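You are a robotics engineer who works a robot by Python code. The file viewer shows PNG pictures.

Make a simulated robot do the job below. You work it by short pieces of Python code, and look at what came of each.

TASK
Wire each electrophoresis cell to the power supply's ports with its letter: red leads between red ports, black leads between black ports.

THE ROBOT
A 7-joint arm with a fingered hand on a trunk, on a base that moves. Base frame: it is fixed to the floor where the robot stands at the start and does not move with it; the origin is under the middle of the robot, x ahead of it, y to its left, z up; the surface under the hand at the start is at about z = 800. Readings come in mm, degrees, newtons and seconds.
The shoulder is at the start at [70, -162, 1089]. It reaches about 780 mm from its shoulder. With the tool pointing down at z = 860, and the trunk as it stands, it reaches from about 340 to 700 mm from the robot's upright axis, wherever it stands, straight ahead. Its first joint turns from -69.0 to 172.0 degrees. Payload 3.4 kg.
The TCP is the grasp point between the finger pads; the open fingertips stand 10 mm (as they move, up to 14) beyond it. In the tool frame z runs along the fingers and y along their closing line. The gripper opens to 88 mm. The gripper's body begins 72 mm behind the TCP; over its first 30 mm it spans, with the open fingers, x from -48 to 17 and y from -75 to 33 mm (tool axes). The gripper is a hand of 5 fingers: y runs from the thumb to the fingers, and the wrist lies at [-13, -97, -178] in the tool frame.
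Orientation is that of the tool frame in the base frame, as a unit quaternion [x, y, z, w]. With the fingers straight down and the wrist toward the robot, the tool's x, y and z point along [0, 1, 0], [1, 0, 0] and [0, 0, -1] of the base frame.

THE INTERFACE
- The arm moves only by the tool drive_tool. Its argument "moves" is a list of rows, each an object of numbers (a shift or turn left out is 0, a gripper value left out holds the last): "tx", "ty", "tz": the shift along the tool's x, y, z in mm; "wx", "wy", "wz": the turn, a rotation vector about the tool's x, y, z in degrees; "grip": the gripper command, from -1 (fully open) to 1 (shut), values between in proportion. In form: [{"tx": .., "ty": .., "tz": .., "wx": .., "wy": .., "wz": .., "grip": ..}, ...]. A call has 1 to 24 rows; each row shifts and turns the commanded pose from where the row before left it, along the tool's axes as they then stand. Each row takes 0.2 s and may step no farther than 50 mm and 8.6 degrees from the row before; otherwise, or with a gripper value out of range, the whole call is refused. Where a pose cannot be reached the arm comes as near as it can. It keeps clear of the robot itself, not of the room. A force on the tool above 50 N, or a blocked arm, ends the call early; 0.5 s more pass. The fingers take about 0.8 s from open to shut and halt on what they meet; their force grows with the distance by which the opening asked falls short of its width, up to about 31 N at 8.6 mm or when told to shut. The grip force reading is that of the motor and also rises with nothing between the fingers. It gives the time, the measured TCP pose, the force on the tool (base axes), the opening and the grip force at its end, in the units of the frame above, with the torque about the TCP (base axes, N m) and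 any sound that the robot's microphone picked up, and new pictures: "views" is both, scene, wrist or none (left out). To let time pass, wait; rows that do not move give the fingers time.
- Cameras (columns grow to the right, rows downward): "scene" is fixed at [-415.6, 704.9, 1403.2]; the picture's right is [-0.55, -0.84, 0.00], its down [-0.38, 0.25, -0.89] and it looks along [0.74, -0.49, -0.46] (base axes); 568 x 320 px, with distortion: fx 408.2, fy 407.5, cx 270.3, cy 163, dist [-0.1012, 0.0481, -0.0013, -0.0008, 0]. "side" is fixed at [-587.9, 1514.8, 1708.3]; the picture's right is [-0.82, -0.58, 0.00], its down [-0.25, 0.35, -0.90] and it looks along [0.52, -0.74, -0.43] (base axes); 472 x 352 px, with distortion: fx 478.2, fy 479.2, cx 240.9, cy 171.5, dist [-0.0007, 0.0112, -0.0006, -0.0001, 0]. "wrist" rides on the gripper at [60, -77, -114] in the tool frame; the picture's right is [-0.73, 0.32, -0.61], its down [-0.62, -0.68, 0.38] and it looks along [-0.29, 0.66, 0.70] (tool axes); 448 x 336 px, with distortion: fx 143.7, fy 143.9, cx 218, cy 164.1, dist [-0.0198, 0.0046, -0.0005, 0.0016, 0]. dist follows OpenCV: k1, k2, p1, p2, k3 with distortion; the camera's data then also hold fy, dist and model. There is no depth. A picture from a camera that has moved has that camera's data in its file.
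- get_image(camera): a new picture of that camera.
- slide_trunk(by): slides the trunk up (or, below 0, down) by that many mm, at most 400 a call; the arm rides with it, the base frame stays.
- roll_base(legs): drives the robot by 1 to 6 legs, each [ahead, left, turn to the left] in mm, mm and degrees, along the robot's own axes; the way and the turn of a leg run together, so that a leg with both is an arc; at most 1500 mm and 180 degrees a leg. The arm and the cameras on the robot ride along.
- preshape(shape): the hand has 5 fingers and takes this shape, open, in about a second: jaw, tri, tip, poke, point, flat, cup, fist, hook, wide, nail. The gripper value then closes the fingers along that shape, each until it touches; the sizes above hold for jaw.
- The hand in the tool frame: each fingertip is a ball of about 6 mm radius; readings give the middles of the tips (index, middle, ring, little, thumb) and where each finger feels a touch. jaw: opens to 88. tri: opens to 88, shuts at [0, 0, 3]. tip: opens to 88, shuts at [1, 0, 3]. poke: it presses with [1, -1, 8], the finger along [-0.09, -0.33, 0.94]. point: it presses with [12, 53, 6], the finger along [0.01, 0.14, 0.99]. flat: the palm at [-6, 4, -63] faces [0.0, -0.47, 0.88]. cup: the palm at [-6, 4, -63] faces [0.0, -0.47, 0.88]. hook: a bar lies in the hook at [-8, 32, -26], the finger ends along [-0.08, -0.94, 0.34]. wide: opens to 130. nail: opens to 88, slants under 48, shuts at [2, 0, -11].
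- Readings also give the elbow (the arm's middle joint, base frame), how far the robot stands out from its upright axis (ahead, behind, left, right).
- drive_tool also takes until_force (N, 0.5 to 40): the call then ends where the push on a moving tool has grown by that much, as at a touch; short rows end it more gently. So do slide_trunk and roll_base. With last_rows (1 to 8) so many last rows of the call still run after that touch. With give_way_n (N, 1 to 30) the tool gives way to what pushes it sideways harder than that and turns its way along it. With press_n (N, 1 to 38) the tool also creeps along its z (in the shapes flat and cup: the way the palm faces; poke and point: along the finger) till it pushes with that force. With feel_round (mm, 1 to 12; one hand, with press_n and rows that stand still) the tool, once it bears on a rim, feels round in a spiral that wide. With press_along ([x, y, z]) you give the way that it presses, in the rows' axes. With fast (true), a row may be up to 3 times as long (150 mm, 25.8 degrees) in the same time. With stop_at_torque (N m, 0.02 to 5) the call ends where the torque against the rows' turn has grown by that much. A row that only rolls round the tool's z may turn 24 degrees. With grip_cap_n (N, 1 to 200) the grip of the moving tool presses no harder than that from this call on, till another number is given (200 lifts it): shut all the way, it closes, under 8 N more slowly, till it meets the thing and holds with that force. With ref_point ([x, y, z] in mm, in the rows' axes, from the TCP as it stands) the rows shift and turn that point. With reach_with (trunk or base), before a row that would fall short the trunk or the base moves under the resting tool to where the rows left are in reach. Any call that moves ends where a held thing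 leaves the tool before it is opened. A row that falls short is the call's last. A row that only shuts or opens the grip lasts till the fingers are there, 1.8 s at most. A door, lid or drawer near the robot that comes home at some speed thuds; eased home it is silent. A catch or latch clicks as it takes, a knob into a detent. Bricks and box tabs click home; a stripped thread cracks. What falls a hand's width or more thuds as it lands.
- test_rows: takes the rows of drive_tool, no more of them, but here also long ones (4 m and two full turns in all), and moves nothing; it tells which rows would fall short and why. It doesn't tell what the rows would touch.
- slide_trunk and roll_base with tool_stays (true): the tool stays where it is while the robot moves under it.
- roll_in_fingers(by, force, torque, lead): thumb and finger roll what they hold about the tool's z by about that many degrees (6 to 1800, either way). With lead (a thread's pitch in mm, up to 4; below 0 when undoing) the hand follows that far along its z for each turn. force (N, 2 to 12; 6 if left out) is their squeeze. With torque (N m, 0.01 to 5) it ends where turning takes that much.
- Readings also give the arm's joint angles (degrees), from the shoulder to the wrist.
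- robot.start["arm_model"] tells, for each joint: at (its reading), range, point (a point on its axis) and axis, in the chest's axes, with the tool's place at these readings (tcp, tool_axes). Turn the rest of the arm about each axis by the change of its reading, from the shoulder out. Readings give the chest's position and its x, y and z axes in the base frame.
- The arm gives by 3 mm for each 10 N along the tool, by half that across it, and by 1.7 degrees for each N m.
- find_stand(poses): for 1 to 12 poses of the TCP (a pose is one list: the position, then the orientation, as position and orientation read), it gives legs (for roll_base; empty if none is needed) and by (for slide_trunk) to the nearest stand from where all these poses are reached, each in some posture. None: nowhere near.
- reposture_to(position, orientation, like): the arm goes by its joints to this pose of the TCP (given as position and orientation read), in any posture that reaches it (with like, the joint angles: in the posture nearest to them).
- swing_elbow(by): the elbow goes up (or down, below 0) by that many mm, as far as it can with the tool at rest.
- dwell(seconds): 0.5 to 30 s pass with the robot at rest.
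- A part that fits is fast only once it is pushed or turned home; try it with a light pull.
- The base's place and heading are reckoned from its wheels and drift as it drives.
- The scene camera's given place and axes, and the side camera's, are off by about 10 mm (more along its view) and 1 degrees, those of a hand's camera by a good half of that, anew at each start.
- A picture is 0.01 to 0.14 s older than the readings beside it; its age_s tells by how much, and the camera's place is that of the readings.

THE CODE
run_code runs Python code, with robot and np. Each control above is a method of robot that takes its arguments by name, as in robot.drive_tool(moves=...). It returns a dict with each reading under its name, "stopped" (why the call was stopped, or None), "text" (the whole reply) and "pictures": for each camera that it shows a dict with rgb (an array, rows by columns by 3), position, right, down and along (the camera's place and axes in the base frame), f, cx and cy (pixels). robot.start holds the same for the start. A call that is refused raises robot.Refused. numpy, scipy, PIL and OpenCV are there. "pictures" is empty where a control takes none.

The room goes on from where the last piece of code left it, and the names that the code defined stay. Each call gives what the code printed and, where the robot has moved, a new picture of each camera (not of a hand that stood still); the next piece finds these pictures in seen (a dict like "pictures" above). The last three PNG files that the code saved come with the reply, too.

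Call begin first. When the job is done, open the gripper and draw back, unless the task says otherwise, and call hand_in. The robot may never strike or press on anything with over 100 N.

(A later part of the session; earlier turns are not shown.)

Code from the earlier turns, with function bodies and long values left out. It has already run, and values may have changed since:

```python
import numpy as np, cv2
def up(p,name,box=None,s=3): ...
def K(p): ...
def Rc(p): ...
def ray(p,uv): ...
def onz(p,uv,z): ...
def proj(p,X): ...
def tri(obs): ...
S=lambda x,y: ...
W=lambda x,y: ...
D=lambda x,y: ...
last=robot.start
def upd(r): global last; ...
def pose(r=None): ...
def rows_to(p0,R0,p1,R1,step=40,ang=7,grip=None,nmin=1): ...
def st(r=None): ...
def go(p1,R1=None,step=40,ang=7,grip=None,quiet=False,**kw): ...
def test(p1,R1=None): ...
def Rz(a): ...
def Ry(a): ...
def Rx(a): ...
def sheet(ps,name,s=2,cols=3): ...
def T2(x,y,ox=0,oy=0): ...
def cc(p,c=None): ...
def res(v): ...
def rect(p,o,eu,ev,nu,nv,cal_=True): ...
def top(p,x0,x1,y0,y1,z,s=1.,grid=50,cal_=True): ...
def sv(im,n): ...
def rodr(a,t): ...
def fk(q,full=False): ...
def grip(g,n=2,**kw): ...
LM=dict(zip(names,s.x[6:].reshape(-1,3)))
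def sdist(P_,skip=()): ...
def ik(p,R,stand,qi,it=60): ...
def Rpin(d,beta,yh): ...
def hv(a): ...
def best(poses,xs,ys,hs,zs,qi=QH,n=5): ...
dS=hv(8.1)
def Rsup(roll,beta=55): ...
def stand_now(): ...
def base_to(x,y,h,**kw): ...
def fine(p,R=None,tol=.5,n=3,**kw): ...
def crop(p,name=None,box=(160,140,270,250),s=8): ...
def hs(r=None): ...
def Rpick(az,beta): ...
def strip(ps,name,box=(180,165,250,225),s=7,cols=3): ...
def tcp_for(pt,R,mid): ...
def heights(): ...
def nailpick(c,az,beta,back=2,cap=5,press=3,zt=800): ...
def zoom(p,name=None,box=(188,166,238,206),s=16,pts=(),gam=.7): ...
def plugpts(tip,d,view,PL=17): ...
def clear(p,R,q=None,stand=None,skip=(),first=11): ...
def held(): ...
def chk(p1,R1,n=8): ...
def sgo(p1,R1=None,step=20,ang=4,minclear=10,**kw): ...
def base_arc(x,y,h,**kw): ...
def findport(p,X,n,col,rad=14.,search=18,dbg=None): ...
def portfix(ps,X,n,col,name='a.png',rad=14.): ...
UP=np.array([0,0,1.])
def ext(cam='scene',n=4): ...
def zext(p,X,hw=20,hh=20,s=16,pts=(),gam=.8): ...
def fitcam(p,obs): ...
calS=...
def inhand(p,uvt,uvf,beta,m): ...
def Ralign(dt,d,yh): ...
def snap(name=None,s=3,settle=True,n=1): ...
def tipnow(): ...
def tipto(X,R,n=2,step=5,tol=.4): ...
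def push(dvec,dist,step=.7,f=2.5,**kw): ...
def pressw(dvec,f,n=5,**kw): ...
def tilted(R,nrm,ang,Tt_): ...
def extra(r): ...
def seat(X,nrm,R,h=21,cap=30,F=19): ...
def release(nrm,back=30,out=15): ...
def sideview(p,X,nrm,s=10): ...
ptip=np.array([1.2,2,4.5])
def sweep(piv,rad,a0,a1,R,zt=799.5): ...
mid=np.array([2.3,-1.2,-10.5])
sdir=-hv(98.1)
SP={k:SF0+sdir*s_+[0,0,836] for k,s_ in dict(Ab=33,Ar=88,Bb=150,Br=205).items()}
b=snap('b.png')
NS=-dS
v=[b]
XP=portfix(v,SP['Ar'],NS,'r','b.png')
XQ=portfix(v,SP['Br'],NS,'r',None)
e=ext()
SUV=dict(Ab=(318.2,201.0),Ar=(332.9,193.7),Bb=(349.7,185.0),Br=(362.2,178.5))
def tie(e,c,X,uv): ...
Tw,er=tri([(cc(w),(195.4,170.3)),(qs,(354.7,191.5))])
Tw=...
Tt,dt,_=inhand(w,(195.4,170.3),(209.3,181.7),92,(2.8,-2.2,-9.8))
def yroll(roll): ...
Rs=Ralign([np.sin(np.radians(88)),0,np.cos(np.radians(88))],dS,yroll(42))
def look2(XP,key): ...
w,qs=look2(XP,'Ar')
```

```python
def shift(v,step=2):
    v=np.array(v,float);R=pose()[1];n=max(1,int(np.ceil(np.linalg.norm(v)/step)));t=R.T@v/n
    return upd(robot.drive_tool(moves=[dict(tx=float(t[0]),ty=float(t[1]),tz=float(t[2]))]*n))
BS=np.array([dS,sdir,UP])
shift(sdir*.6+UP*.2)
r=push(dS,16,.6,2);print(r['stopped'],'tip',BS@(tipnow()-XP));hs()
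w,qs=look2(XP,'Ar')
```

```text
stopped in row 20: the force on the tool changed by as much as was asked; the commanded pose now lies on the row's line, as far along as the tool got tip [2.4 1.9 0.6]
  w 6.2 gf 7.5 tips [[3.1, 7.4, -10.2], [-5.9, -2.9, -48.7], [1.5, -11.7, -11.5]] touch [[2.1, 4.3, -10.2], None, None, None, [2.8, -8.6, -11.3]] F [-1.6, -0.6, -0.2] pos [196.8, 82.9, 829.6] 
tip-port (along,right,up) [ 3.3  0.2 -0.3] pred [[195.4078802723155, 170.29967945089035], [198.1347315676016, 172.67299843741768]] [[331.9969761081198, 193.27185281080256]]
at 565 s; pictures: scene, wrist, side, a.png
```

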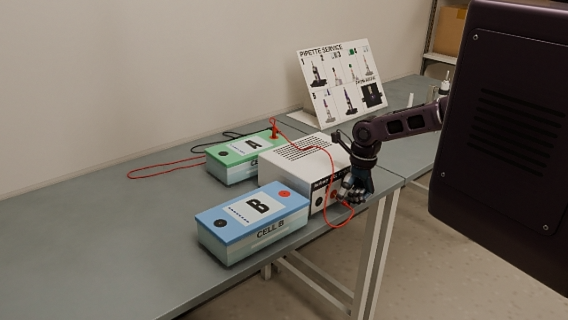

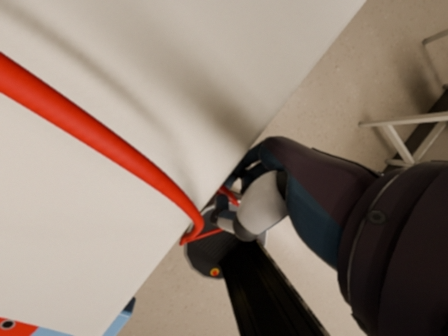

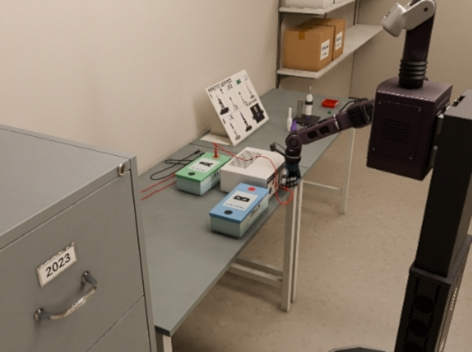

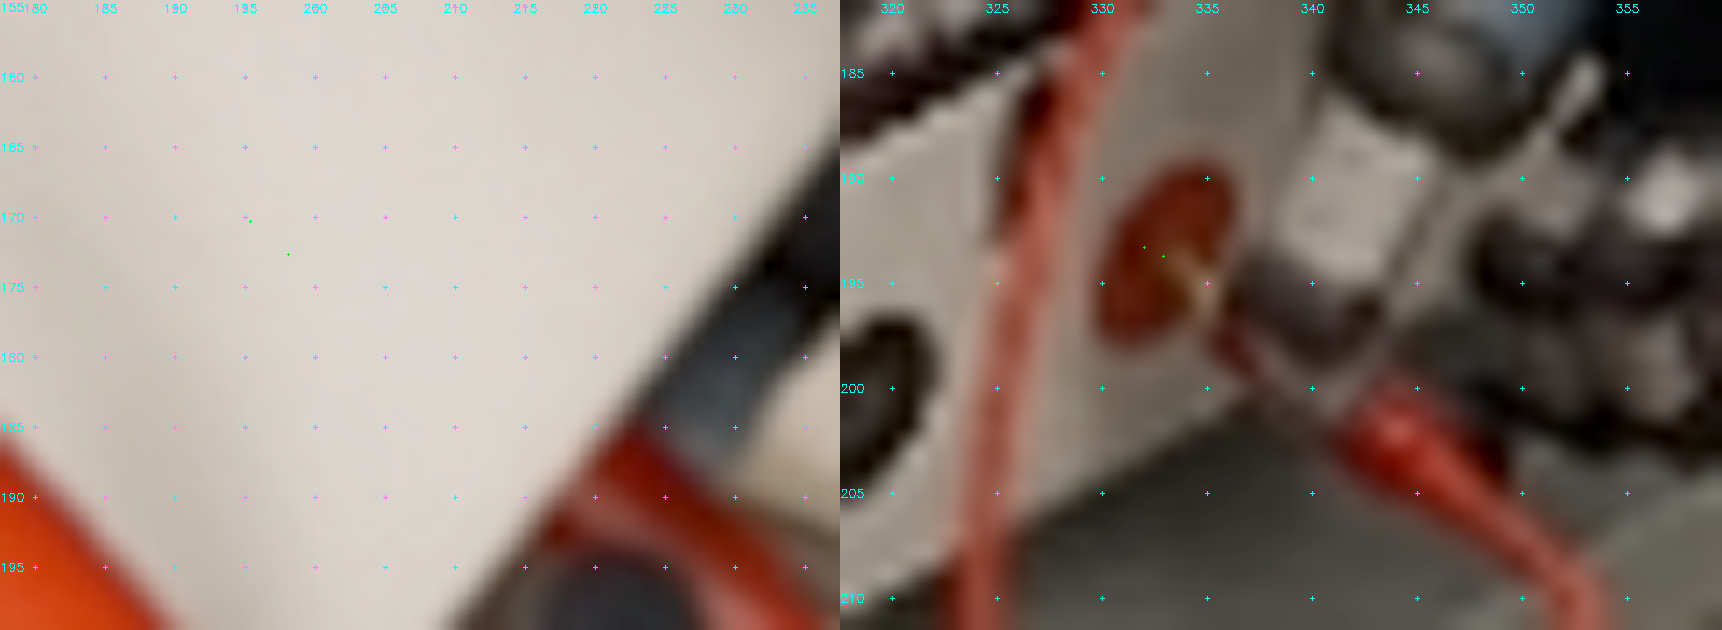

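```python
def fr(): return (BS@np.array(last.get('mean force',last['force']))).round(1)
for f in (4,7):
    r=pressw(dS,f,6);print(f,'tip',BS@(tipnow()-XP),'F',fr(),extra(r));hs()
w,qs=look2(XP,'Ar')
```

```text
4 tip [4.3 0.1 0.6] F [-2.9  0.2 -0.4] []
  w 5.7 gf 15.9 tips [[3.1, 7.4, -10.2], [-5.9, -2.9, -48.7], [2.7, -10.8, -12.1]] touch [[1.9, 4.1, -8.0], None, None, None, [2.4, -7.4, -10.5]] F [-2.86, -0.56, -0.4] pos [198.4, 84.9, 829.6] 
7 tip [ 4.5  1.4 -0.3] F [-5.4  0.2 -0.3] []
  w 5.3 gf 16.5 tips [[3.1, 7.4, -10.2], [-5.9, -2.9, -48.7], [2.7, -10.8, -12.1]] touch [[2.5, 4.2, -8.4], None, None, None, [1.4, -7.4, -10.1]] F [-5.29, -0.98, -0.26] pos [198.8, 83.6, 828.7] 
tip-port (along,right,up) [4.8 0.  1.5] pred [[195.3971654818406, 170.30167931563824], [199.41528504984942, 173.09190735123374]] [[331.5615114479938, 192.43612211251036]]
at 569 s; pictures: scene, wrist, side, a.png
```

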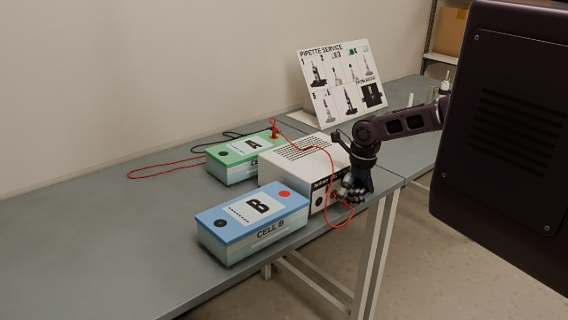

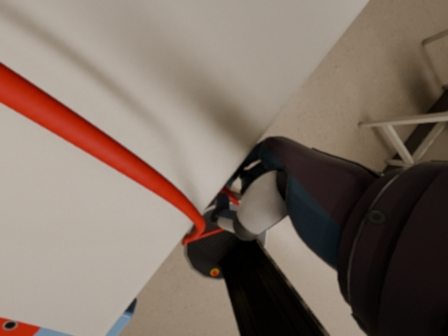

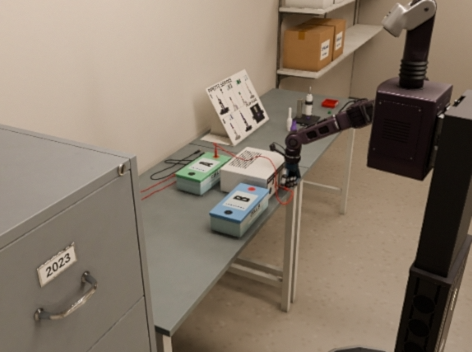

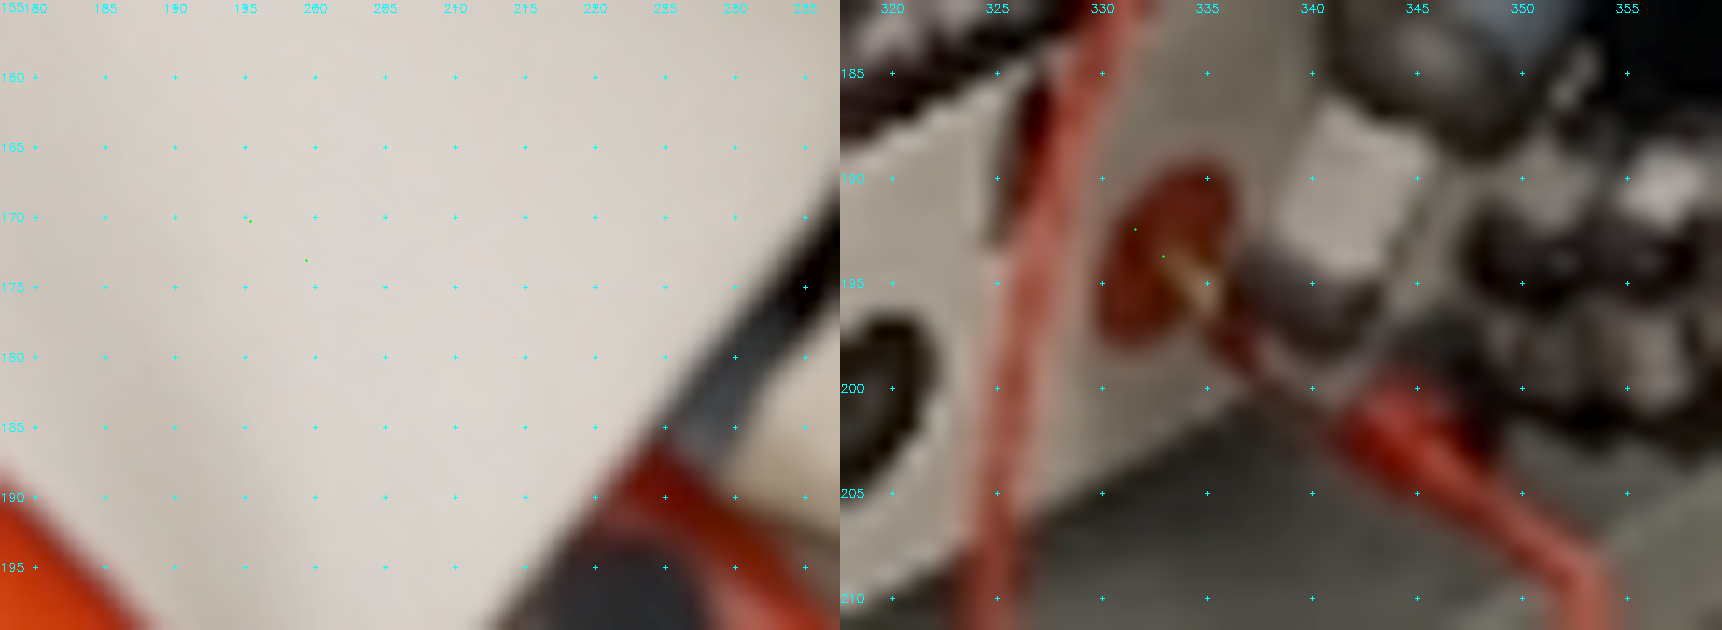

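```python
pinch=np.array([2.4,-3.9,-8.6])
shift(-dS*1.0)
def pinch_off(XP,B=None):
    p,R=pose();return (BS if B is None else B)@(p+R@pinch-XP)
print('pinch',pinch_off(XP),(BS@(w['tcp']+w['R']@pinch-XP)))
shift(-pose()[1][:,2]*2.2,1);print('pinch',pinch_off(XP),fr())
# pitch the hand about the pinch so that it leans away from the face
p,R=pose();R1=R@Ry(8);print('wrist along before/after',(R@[-13,-97,-178])@dS,(R1@[-13,-97,-178])@dS)
```

```text
pinch [-32.5  -0.2  -2.2] [-32.3  -1.5  -0.2]
pinch [-32.2   0.4   0.6] [-4.7 -0.6  0.4]
wrist along before/after -19.19188093825179 -43.700892143450474
at 570 s; pictures: scene, wrist, side
```

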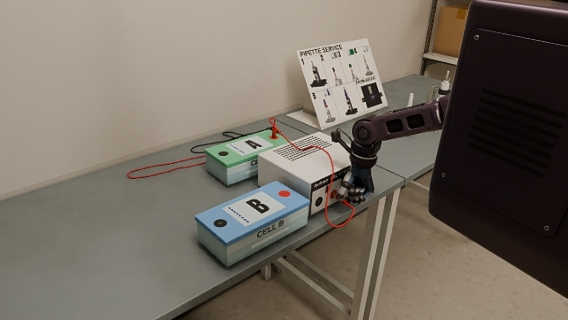

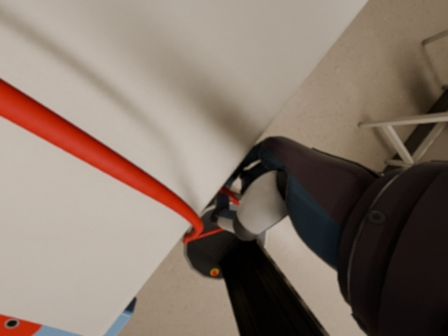

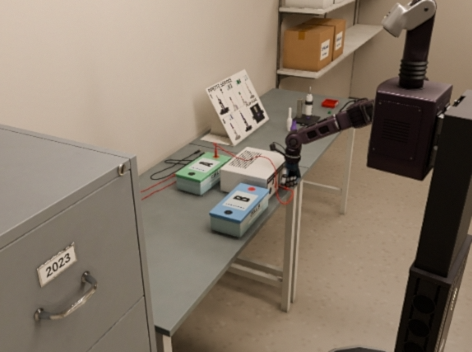

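```python
upd(robot.drive_tool(moves=[dict(wy=1.5)]*4,ref_point=[float(x) for x in pinch]));print(pinch_off(XP),fr())
grip(1,1,grip_cap_n=24)
def drivehome(XP,dvec,B,Fs=(10,13,14,15,16,17,18),maxadv=23):
    a0=pinch_off(XP,B)[0]
    for f in Fs:
        r=pressw(dvec,f,5);Fv=(B@np.array(r['mean force'])).round(1);print(f,'pinch',pinch_off(XP,B),'F',Fv,'w',r['width'],'gf',r['gripper_force'],'touch',[r['touch'][i] for i in (0,1,4)] if r.get('touch') else None,extra(r))
        if 'snap' in r['text'].split('chest axes')[-1]: return True
        if not r.get('touch') or r['width']<2.5 or pinch_off(XP,B)[0]-a0>maxadv: return False
        lat=Fv*[0,1,1]
        if np.linalg.norm(lat)>1.5: shift(B.T@(lat*min(.3,1/np.linalg.norm(lat))))
    return False
ok=drivehome(XP,dS,BS,Fs=(10,13,14));print(ok)
w,qs=look2(XP,'Ar')
```

```text
[-31.6  -0.2   0.7] [-3.7 -0.3 -1. ]
10 pinch [-31.6  -0.1   0.7] F [-6.2 -0.8  0.2] w 5.1 gf 23.9 touch [[1.6, 4.4, -9.0], None, [2.1, -7.0, -11.1]] []
13 pinch [-29.2   0.8  -1.1] F [-10.   -0.7   0.2] w 5.1 gf 24.2 touch [[1.3, 4.1, -9.8], None, [2.0, -7.4, -10.9]] []
14 pinch [-26.4   0.2   1.5] F [-10.9  -0.1   0.6] w 5.0 gf 24.0 touch [[2.1, 3.5, -10.0], None, [1.7, -7.6, -11.1]] []
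False
tip-port (along,right,up) [10.5  3.4  4.9] pred [[195.40572347026423, 170.30679409870754], [202.61955247014924, 178.5309738007819]] [[330.9091733520211, 190.00718261562554]]
at 576 s; pictures: scene, wrist, side, a.png
```

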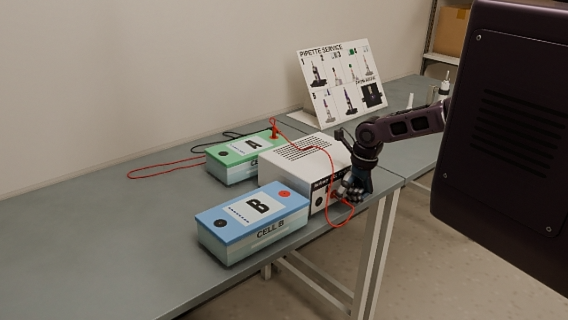

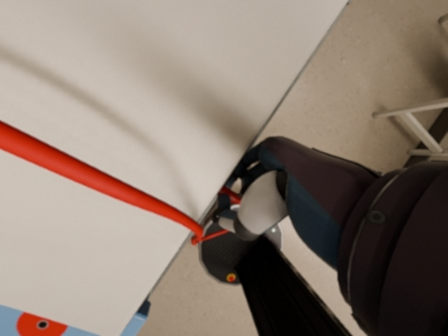

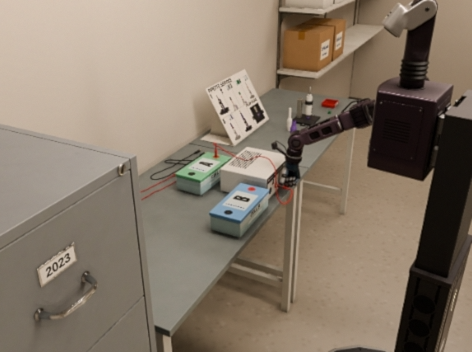

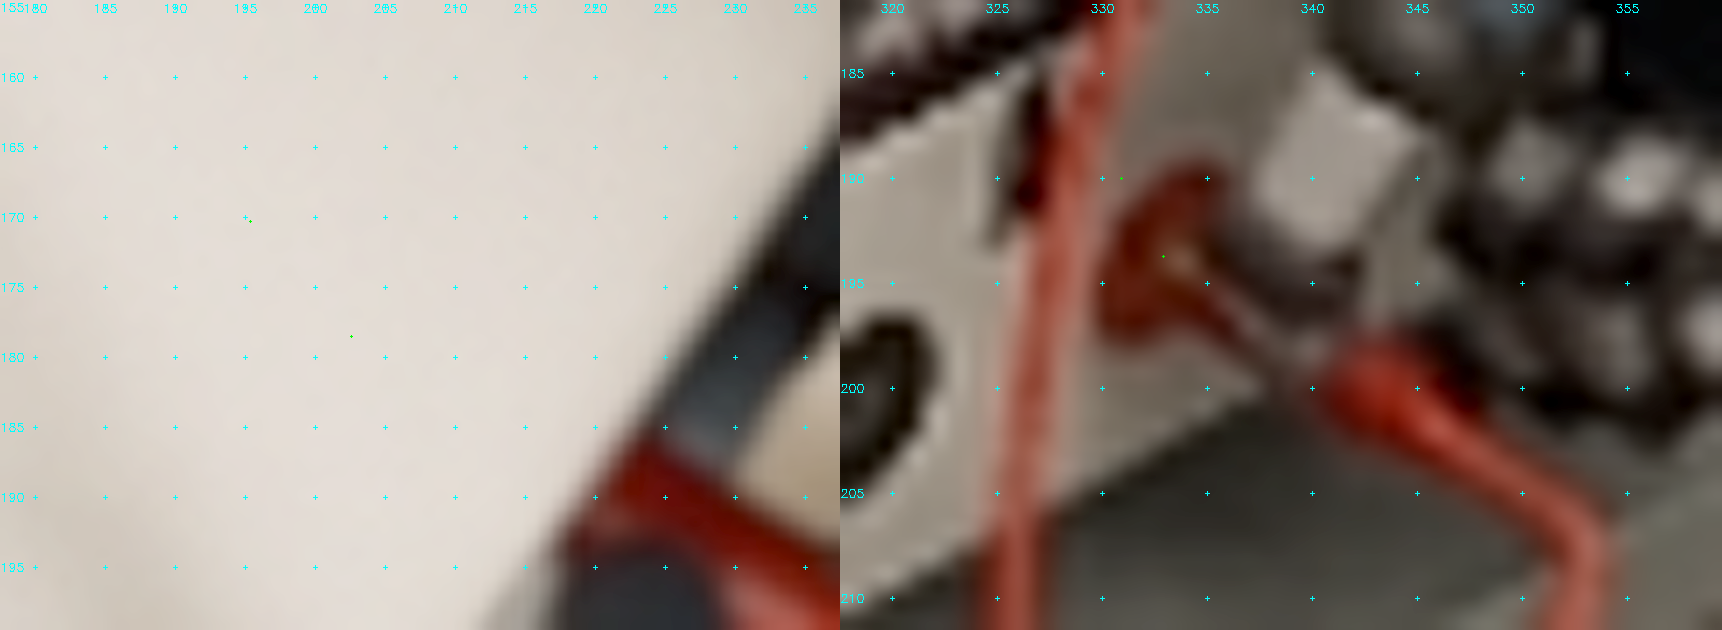

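```python
ok=drivehome(XP,dS,BS,Fs=(14,14,15,16,17,18),maxadv=13);print(ok)
w,qs=look2(XP,'Ar')
```

```text
14 pinch [-25.6   1.    1.8] F [-13.    0.5   2.6] w 5.5 gf 23.4 touch [[2.5, 3.4, -10.3], None, [1.7, -7.5, -10.0]] []
14 pinch [-23.4   1.5   0.6] F [-13.1  -0.3   1.6] w 5.6 gf 23.9 touch [[2.1, 4.3, -10.3], None, [2.1, -6.2, -10.8]] []
15 pinch [-22.7   0.5   3.4] F [-14.1  -0.1   2.9] w 5.7 gf 23.5 touch [[2.0, 4.0, -10.8], None, [2.2, -6.9, -10.7]] []
16 pinch [-17.9   1.4   4.2] F [-11.2  -0.6   1.1] w 5.7 gf 24.1 touch [[2.1, 4.0, -9.7], None, [2.8, -7.5, -11.2]] ['heard: snap']
True
tip-port (along,right,up) [18.3  5.2  7.4] pred [[195.40776533585208, 170.30400130015934], [208.04287636487837, 183.72287665243658]] [[329.23491805676383, 187.73828265175635]]
at 583 s; pictures: scene, wrist, side, a.png
```

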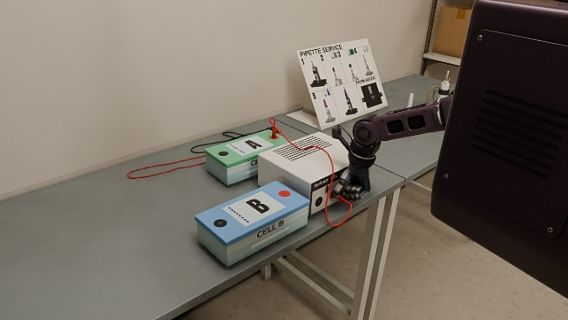

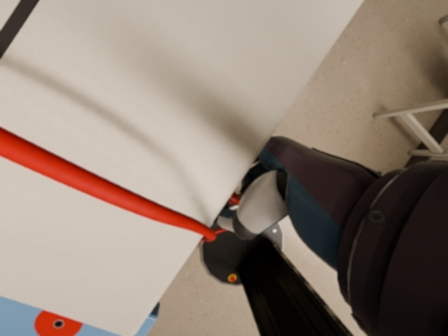

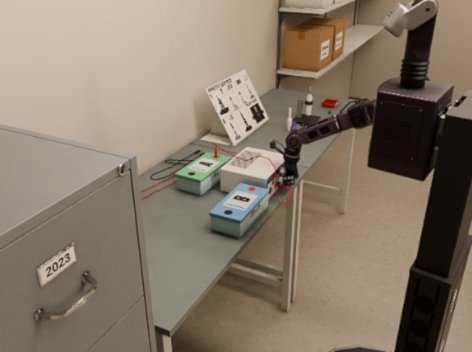

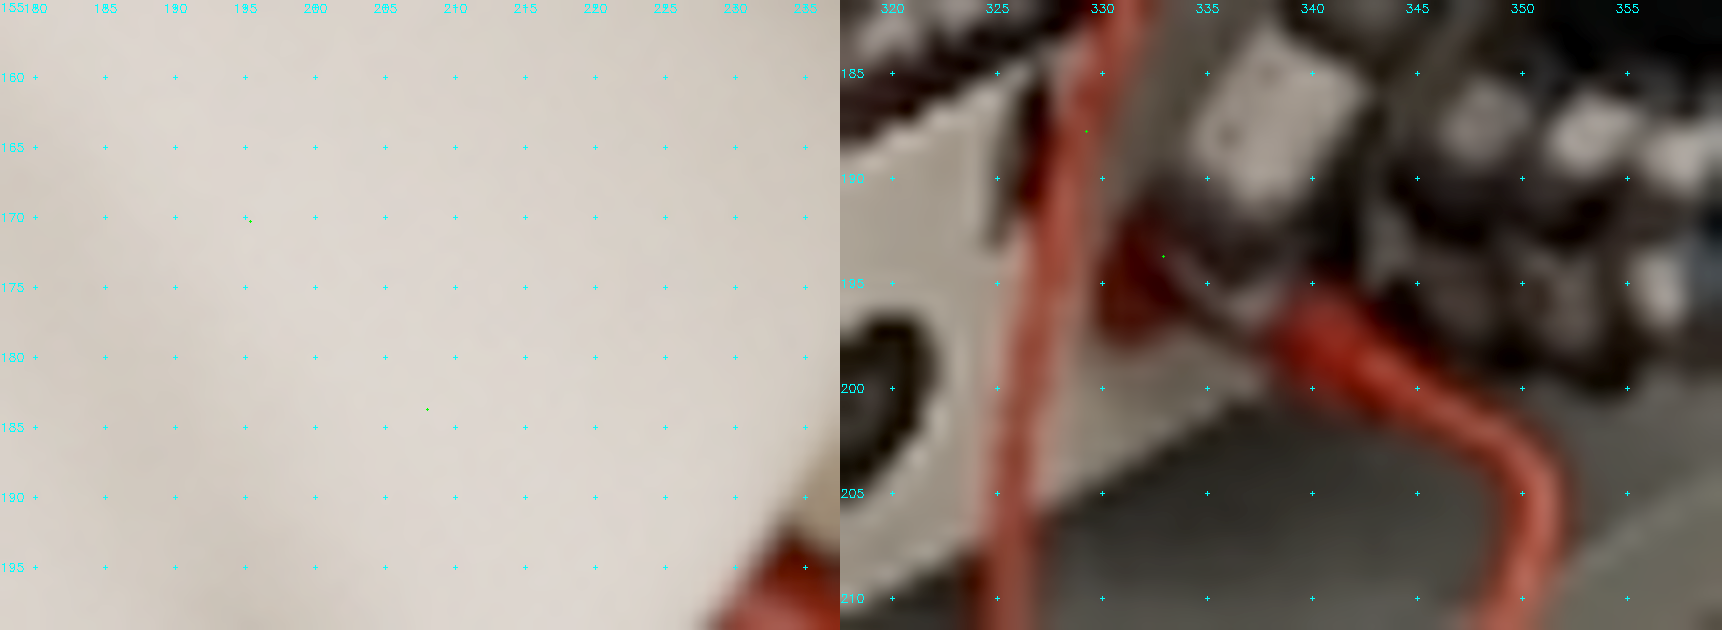

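```python
def finish(XP,dvec,B,back=32):
    dvec=np.array(dvec,float)
    r=pressw(dvec,14,3);print('home',pinch_off(XP,B),B@np.array(r['mean force']),extra(r))
    f=abs(np.array(r['mean force'])@dvec);shift(-dvec*f*.33,1.5);upd(robot.dwell(seconds=.5))
    for i in range(8):
        f=np.array(last['mean force'])@dvec
        if f>2: break
        shift(-dvec*.8);upd(robot.dwell(seconds=.5))
    print('pull',pinch_off(XP,B),B@np.array(last['mean force']),extra(last))
    shift(dvec*.8);grip(0.42,3);hs()
    R=pose()[1];zz=R[:,2]-dvec*(R[:,2]@dvec);zz/=np.linalg.norm(zz)
    shift(-zz*back-dvec*5,5)
finish(XP,dS,BS)
sgo(pose()[0]-dS*50+UP*15,step=10,minclear=5)
w=snap('b.png',n=3);e=ext()
sv(np.hstack([sideview(w,XP,NS),cv2.resize(zext(cc(e,calS),SP['Ar'],30,25,13),(780,650))]),'a.png')
```

```text
home [-17.9   1.4   4.2] [-14.5  -0.4   2.6] []
pull [-21.    1.1   3.6] [ 3.8 -0.6  2. ] []
  w 25.9 gf 0.1 tips [[1.2, 19.2, -10.4], [-6.3, -3.3, -40.3], [2.5, -20.8, -11.4]] touch None F [0.28, 0.11, 0.84] pos [211.8, 85.0, 832.6] 
at [159.9  55.8 871.5] J [ 54.  54. -82.  83.  72. -59. 119.] clear ((39.5, 'ps', 14), 23, np.float64(0.0)) w 25.6 gf 0.1
at 596 s; pictures: scene, wrist, side, b.png, a.png
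```

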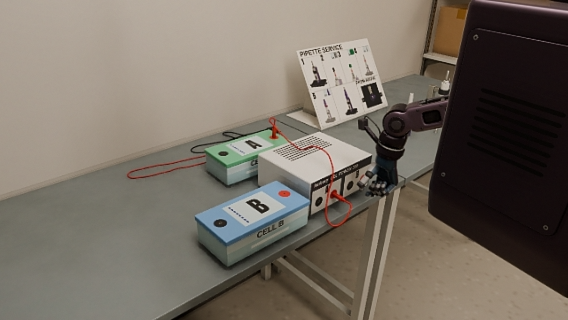

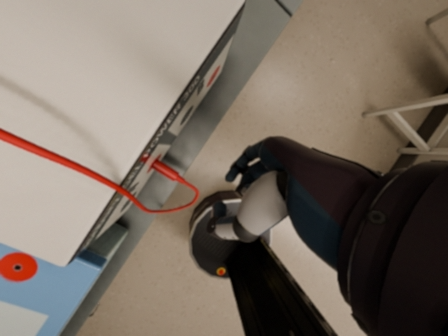

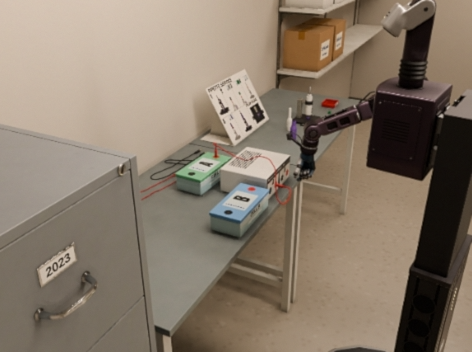

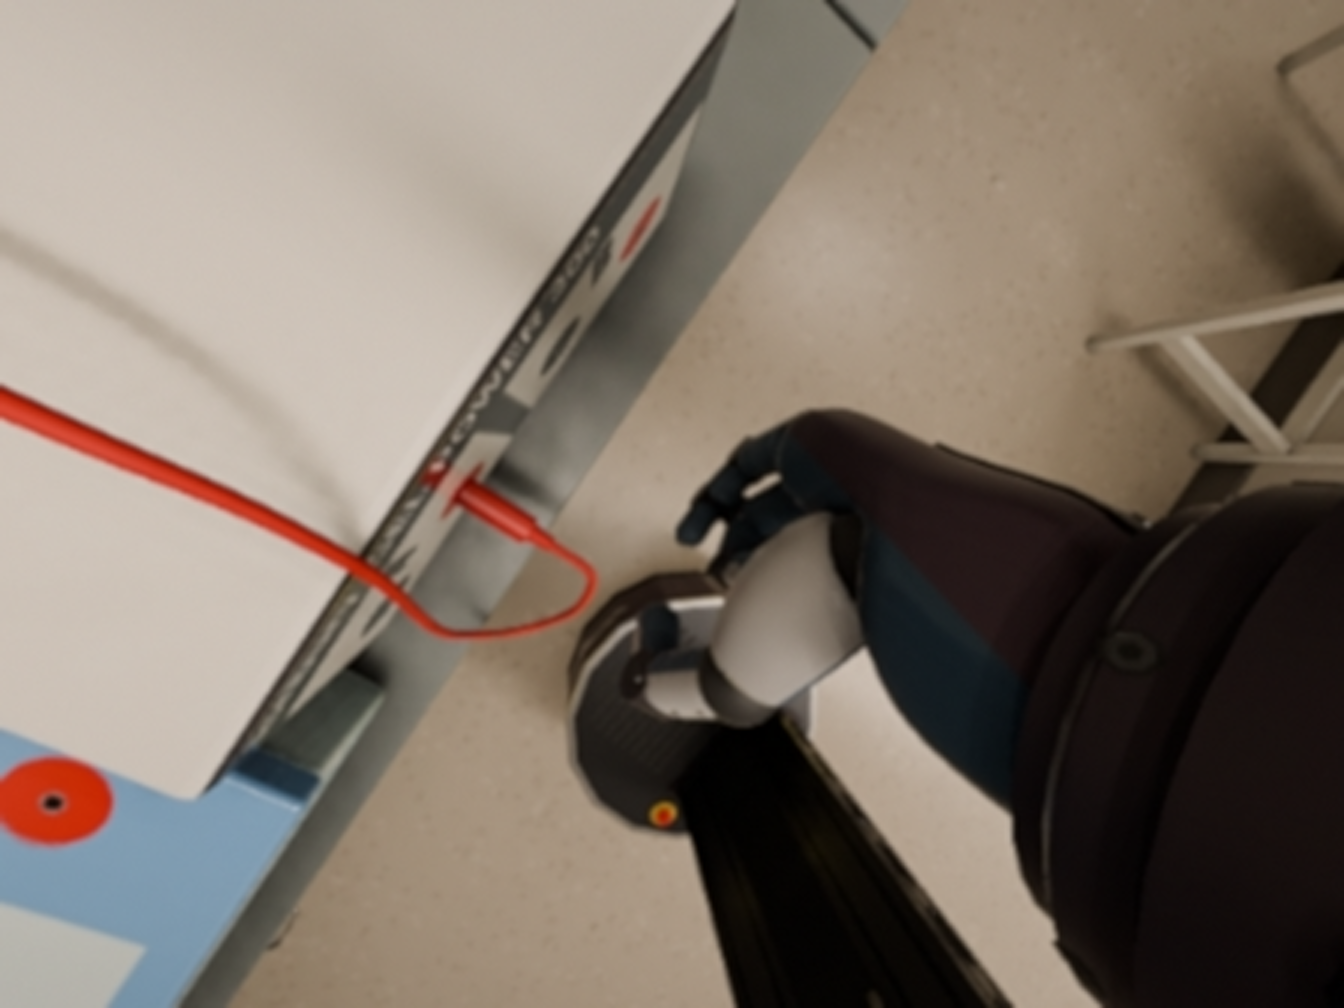

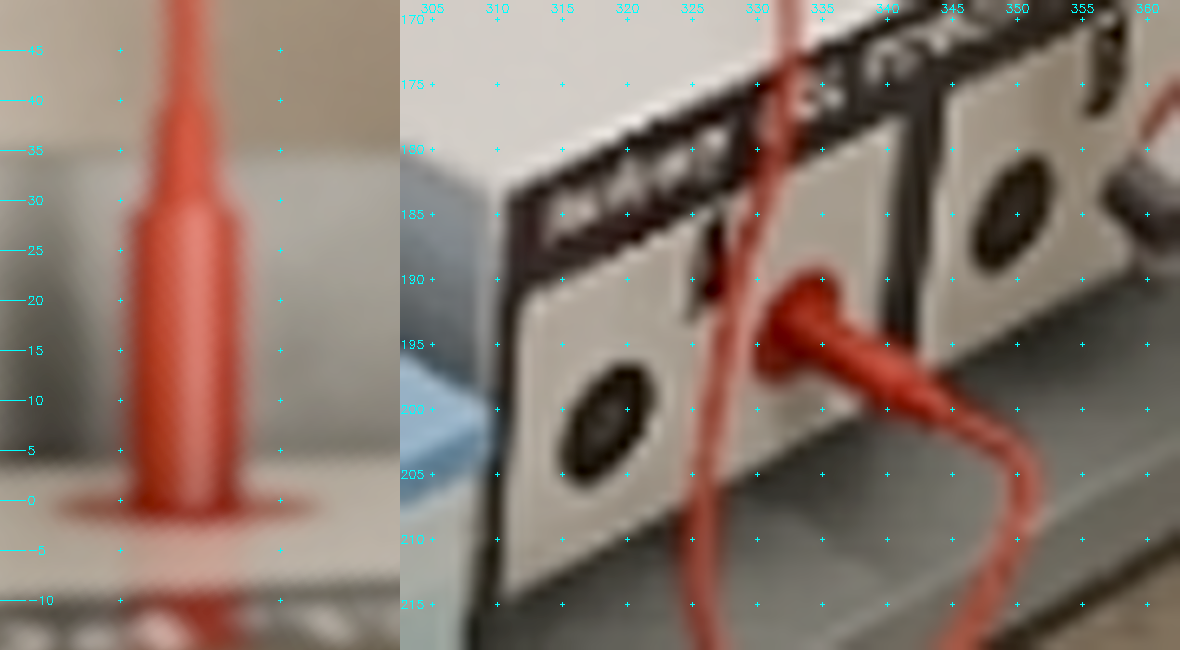

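```python
sgo([130,60,1000],Rsup(40,80),step=15)
for c in ([530,-67],[509,-30]):
  for be in (78,):
    R=Rpick(210,be);p=tcp_for([c[0],c[1],805],R,mid);print(c,be,clear(p,R))
    best([(p,R),(p+[0,0,150],R)],[-100,-40],[-300,-200,-100,0],[20,40,60],[1150,1250],n=4)
for yaw in (15,30,45):
    R=Rpin([0,0,-1],84,hv(yaw));p=tcp_for(LM['Ab']+[0,0,15],R,mid);print('Ab',yaw,clear(p,R))
    best([(p,R),(p+[0,0,110],R)],[-200,-100,0],[450,550,650],[0,-25,-50],[1050,1150],n=3)
```

```text
at [ 128.9   59.7 1001.8] J [ 64.  67. -78. 110.  73. -74. 132.] clear ((94.6, 'ps', 14), 12, np.float64(0.0)) w 25.6 gf 0.0
[530, -67] 78 (47.6, 'card', 16)
(np.float64(4.6), (-40, -200, 60, 1250), (42.6, 'card', 22), [array([  54.,   47., -123.,   16.,    0.,   76.,   65.]), array([  83.,   75., -113.,   64.,  144.,  -69.,  -87.])])
(np.float64(4.0), (-40, -300, 60, 1150), (36.0, 'card', 21), [array([ 68.,  54., -95.,  39., 141., -72., -88.]), array([  96.,   64., -110.,   58.,  139.,  -77.,  -71.])])
(np.float64(1.7), (-40, -200, 60, 1150), (36.7, 'card', 21), [array([  69.,   70., -105.,   56.,  147.,  -67.,  -94.]), array([ 106.,   80., -118.,   71.,  136.,  -79.,  -74.])])
(np.float64(0.9), (-40, -200, 40, 1150), (42.2, 'card', 21), [array([ 72.,  39., -98.,  37., 137., -76., -91.]), array([  95.,   48., -109.,   57.,  141.,  -80.,  -76.])])
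[509, -30] 78 (47.2, 'cellA', 14)
(np.float64(16.5), (-40, -200, 60, 1250), (47.2, 'cellA', 14), [array([  61.,   50., -124.,   34.,   -4.,   64.,   70.]), array([  83.,   73., -110.,   69.,  141.,  -65.,  -81.])])
(np.float64(10.4), (-40, -100, 60, 1250), (47.2, 'cellA', 14), [array([  64.,   62., -137.,   46.,    5.,   62.,   57.]), array([  93.,   87., -123.,   76.,  141.,  -67.,  -89.])])
(np.float64(9.5), (-40, -100, 40, 1250), (47.2, 'cellA', 14), [array([  64.,   35., -125.,   26.,  -13.,   72.,   68.]), array([  81.,   58., -105.,   66.,  137.,  -71.,  -84.])])
(np.float64(7.2), (-40, -300, 60, 1150), (47.2, 'cellA', 14), [array([ 68.,  51., -94.,  42., 139., -68., -82.]), array([  95.,   60., -107.,   60.,  138.,  -74.,  -66.])])
Ab 15 (16.8, 'table', 17)
(np.float64(23.8), (-200, 650, 0, 1150), (16.8, 'table', 17), [array([  73.,   22., -119.,   29.,    0.,  -48.,   42.]), array([  90.,   33., -121.,   55.,    8.,  -57.,   30.])])
(np.float64(23.1), (-200, 650, 0, 1050), (16.8, 'table', 17), [array([  88.,   33., -120.,   54.,    7.,  -57.,   31.]), array([ 102.,   36., -121.,   62.,   17.,  -58.,   19.])])
(np.float64(15.7), (-100, 650, -25, 1050), (16.8, 'table', 17), [array([  92.,   11., -123.,   67.,    7.,  -65.,   33.]), array([ 106.,   13., -123.,   74.,   20.,  -64.,   26.])])
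Ab 30 (16.8, 'table', 17)
(np.float64(27.7), (-200, 650, 0, 1150), (16.8, 'table', 17), [array([  75.,   33., -119.,   46.,  -19.,  -43.,   53.]), array([  91.,   43., -119.,   65.,   -6.,  -45.,   35.])])
(np.float64(27.4), (-200, 650, 0, 1050), (16.8, 'table', 17), [array([  89.,   42., -119.,   64.,   -8.,  -45.,   37.]), array([ 104.,   45., -120.,   71.,    8.,  -44.,   20.])])
(np.float64(25.7), (-100, 650, -25, 1050), (16.8, 'table', 17), [array([  92.,   20., -121.,   75.,   -7.,  -53.,   37.]), array([ 106.,   23., -121.,   81.,    8.,  -50.,   27.])])
Ab 45 (10.0, 'cellB', 16)
(np.float64(30.4), (-200, 650, 0, 1150), (4.7, 'cellB', 22), [array([  74.,   40., -116.,   47.,  -48.,  -33.,   73.]), array([  90.,   49., -117.,   66.,  -28.,  -29.,   48.])])
(np.float64(29.1), (-200, 650, 0, 1050), (4.7, 'cellB', 22), [array([  88.,   49., -116.,   65.,  -30.,  -29.,   51.]), array([ 104.,   52., -118.,   72.,   -4.,  -25.,   25.])])
(np.float64(27.0), (-100, 650, -25, 1050), (4.7, 'cellB', 22), [array([  91.,   27., -120.,   77.,  -26.,  -37.,   47.]), array([ 106.,   30., -120.,   83.,   -6.,  -32.,   33.])])
at 599 s; pictures: scene, wrist, side
```

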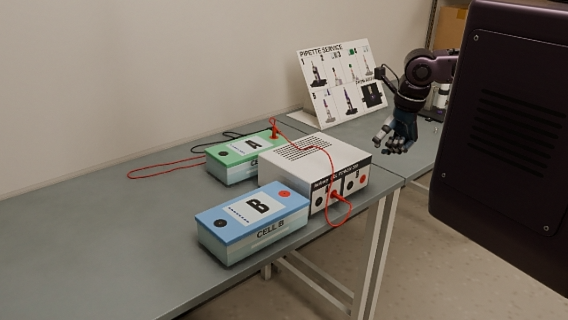

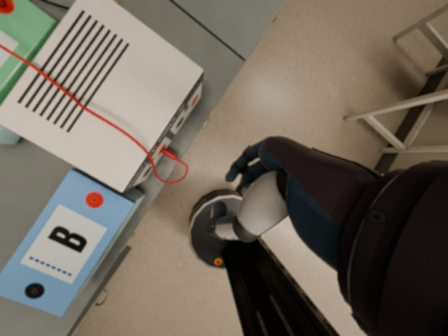

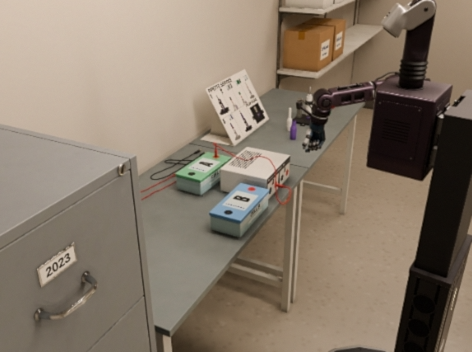

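```python
R=Rpick(175,78);p=tcp_for([504,-16,805],R,mid)
best([(p,R),(p+[0,0,150],R)],[-60],[-200,-130,-60],[25,40,55],[1150,1250],n=3)
sgo([230,200,1080],Rpick(80,85),step=25,ang=5)
upd(robot.slide_trunk(by=-40,tool_stays=True))
sgo([260,230,1100],Rpick(110,90),step=25,ang=5)
base_arc(-150,20,10)
base_arc(-60,-130,35)
st()
sgo([520,-60,960],Rpick(150,90));b=snap('b.png')
sv(top(b,440,640,-140,80,804.5,4,20),'a.png')
```

```text
(np.float64(29.5), (-60, -200, 40, 1150), (45.7, 'ps', 17), [array([ 71.,  48., -97.,  65., 126., -42., -47.]), array([  94.,   55., -104.,   78.,  124.,  -52.,  -31.])])
(np.float64(27.9), (-60, -130, 40, 1150), (45.7, 'ps', 17), [array([  71.,   59., -100.,   73.,  130.,  -41.,  -53.]), array([  98.,   66., -108.,   85.,  126.,  -53.,  -36.])])
(np.float64(24.1), (-60, -130, 25, 1150), (45.7, 'ps', 17), [array([ 72.,  36., -96.,  59., 125., -49., -53.]), array([  91.,   42., -100.,   73.,  125.,  -57.,  -38.])])
at [ 230.3  198.8 1079.4] J [  96.   38. -108.  106.   51.  -66.   93.] clear ((197.2, 'ps', 14), 6, np.float64(0.0)) w 25.6 gf 0.1
at [ 260.8  230.2 1099.7] J [ 102.   35. -105.   95.   72.  -53.   49.] clear ((245.8, 'ps', 14), 16, np.float64(0.0)) w 25.6 gf 0.0
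base [-152.9, 17.8, 9.5] None tcp [432.7, 48.9, 1099.9] w 25.6
base [-62.1, -129.1, 35.7] None tcp [453.3, 156.4, 1101.2] w 25.6
pos [ 453.3  156.4 1101.2] F [-0.1 -0.2 -0.6] w 25.6 gf 0.1 J [ 102.   35. -105.   95.   72.  -54.   49.] stop None
at [520.3 -61.5 957.7] J [  91.   66. -117.   98.   76.  -28.   16.] clear ((129.8, 'card', 15), 30, np.float64(0.0)) w 25.6 gf 0.0
at 614 s; pictures: scene, wrist, side, b.png, a.png
```

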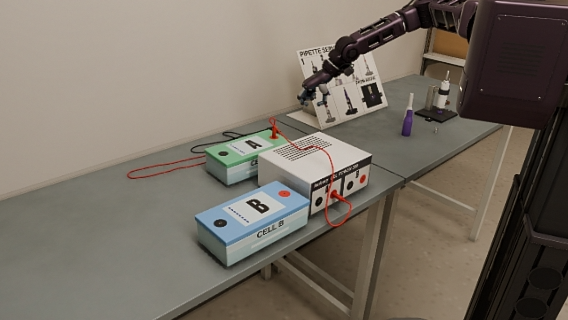

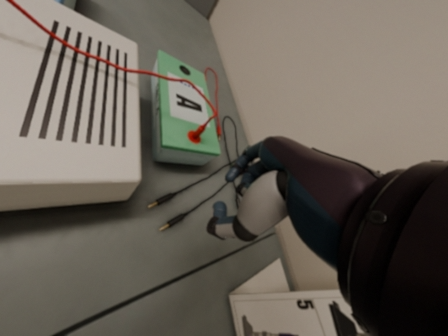

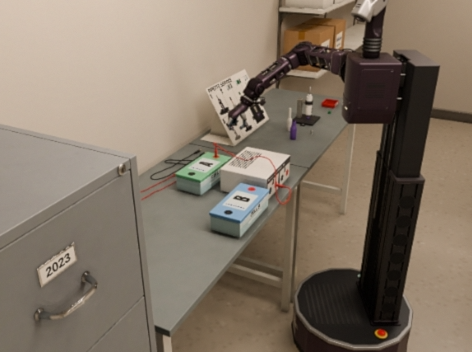

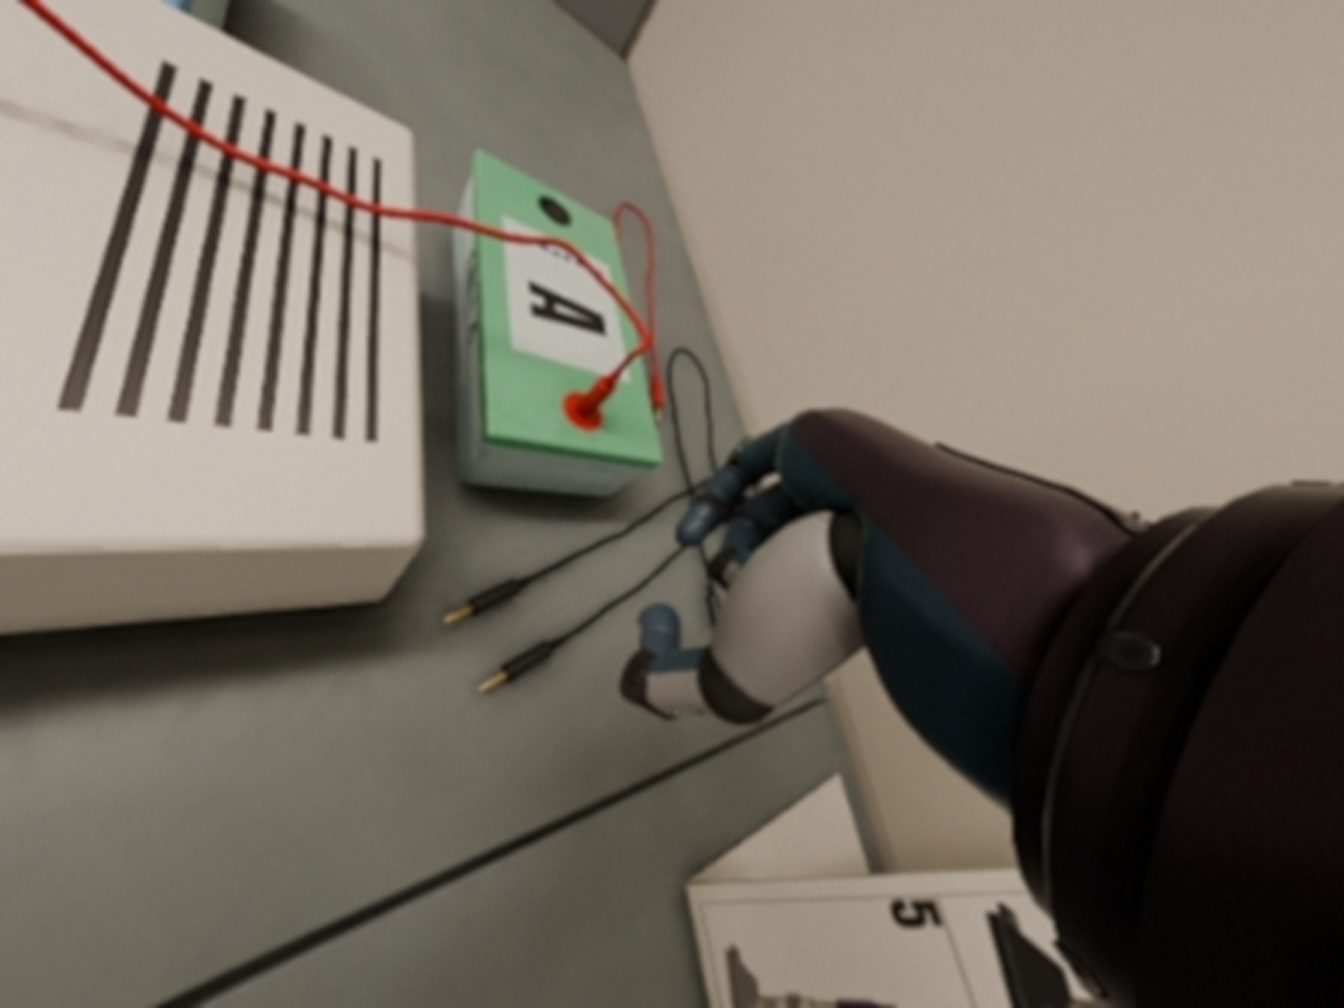

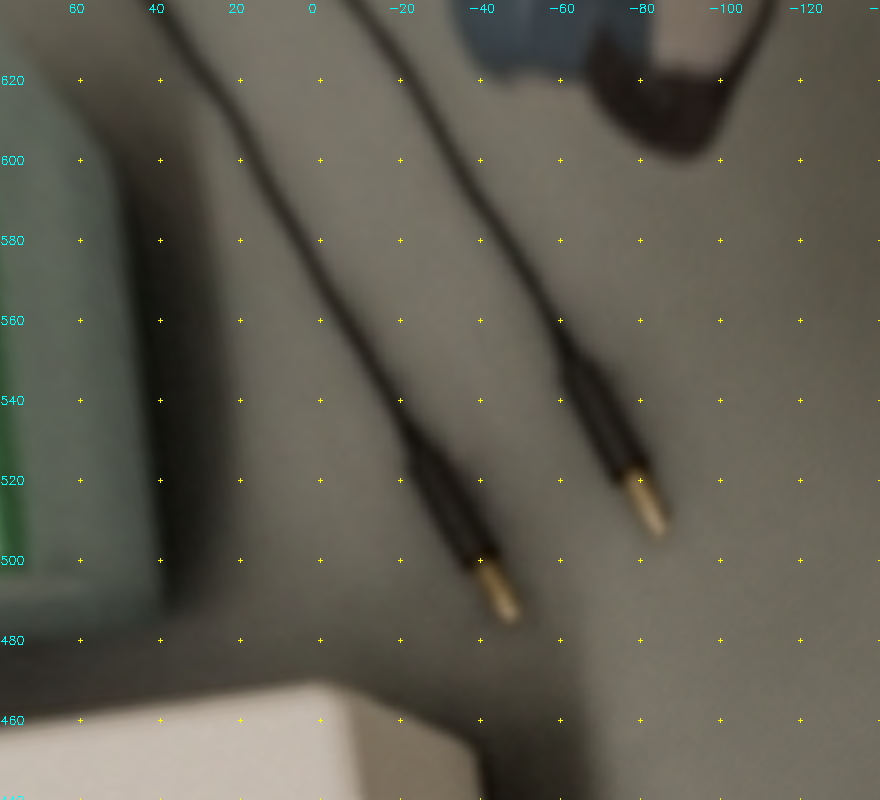

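```python
upd(robot.preshape(shape='poke'))
Rk=Rpick(165,90)
for a_ in (222,188): print(chk(np.array([535,-20.5,805])+46*hv(a_)-Rk@ptip,Rk))
sgo([502,-50,900],Rk)
sweep((535,-20.5),46,223,188,Rk)
shift([5,-10,45],10)
upd(robot.preshape(shape='nail'));grip(0.5,2)
R=Rpick(179,76)
sgo(tcp_for(np.array([510,-20,848])-30*hv(179),R,mid),R,step=10)
b=snap(n=3)
def topg(p,x0,x1,y0,y1,z=804.5,s=8,grid=10,gam=.6):
    q=dict(p);q['rgb']=(255*(p['rgb']/255.)**gam).astype(np.uint8);return top(q,x0,x1,y0,y1,z,s,grid)
sv(topg(b,465,545,-60,20),'a.png')
```

```text
((42.1, 'ps', 14), 30, np.float64(0.0))
((20.7, 'ps', 14), 31, np.float64(0.0))
at [501.4 -50.7 898.4] J [  80.   62. -115.   90.   99.  -20.  -20.] clear ((87.5, 'ps', 14), 31, np.float64(0.0)) w 0.0 gf 0.0
touch z [503.7 -51.5 803.8] stopped in row 14: the force on the tool changed by as much as was asked; the commanded pose now lies on the row's line, as far along as the tool got
None
at [537.6 -20.4 837.5] J [ 60.  30. -85.  19. 135. -65. -81.] clear ((51.8, 'ps', 14), 4, np.float64(5.2)) w 21.6 gf 0.1
at 631 s; pictures: scene, wrist, side, a.png
```

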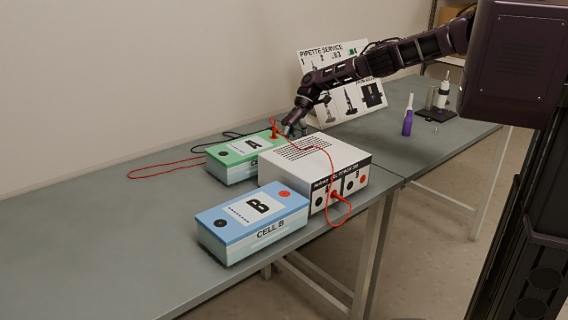

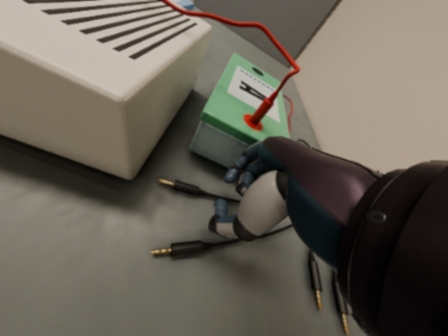

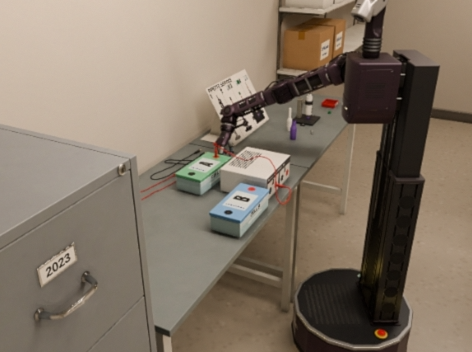

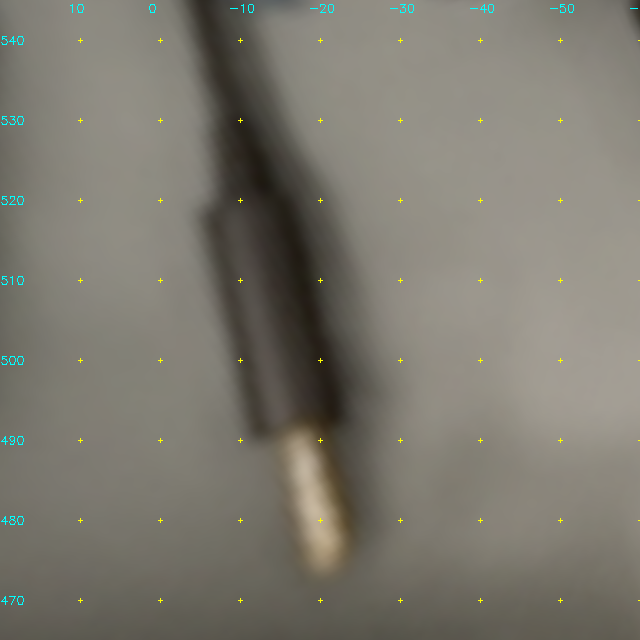

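```python
R=Rpick(192,78)
sgo(tcp_for([512,-14,860],Rpick(180,80),mid),Rpick(180,80),step=10)
upd(robot.slide_trunk(by=-70,tool_stays=True));st()
pk=tcp_for([509,-13.5,803],R,mid);print(chk(pk,R),test(pk,R)[:200])
sgo(pk+[0,0,42],R,step=10,ang=3)
b=snap(n=3);sv(topg(b,465,545,-60,20),'a.png')
```

```text
at [512.6 -13.7 850.6] J [ 61.  44. -89.  54. 128. -48. -67.] clear ((63.2, 'card', 22), 17, np.float64(0.0)) w 21.6 gf 0.0
pos [512.5 -13.  850.6] F [-0.5 -0.3 -0.2] w 21.6 gf 0.0 J [ 72.  51. -95.  67. 127. -49. -56.] stop None
((41.9, 'cellA', 14), 17, np.float64(0.0)) every row is in reach
fingertips at the last pose, as now bent (base frame): [[506.0, 4.0, 803.0], [525.0, -13.0, 828.0], [540.0, -13.0, 833.0], [551.0, -11.0, 837.0], [514.0, -30.0, 803.0]]
at [509.5 -12.1 833.4] J [ 68.  44. -92.  53. 130. -62. -72.] clear ((58.4, 'cellA', 14), 18, np.float64(0.0)) w 21.7 gf 0.1
at 636 s; pictures: scene, wrist, side, a.png
```

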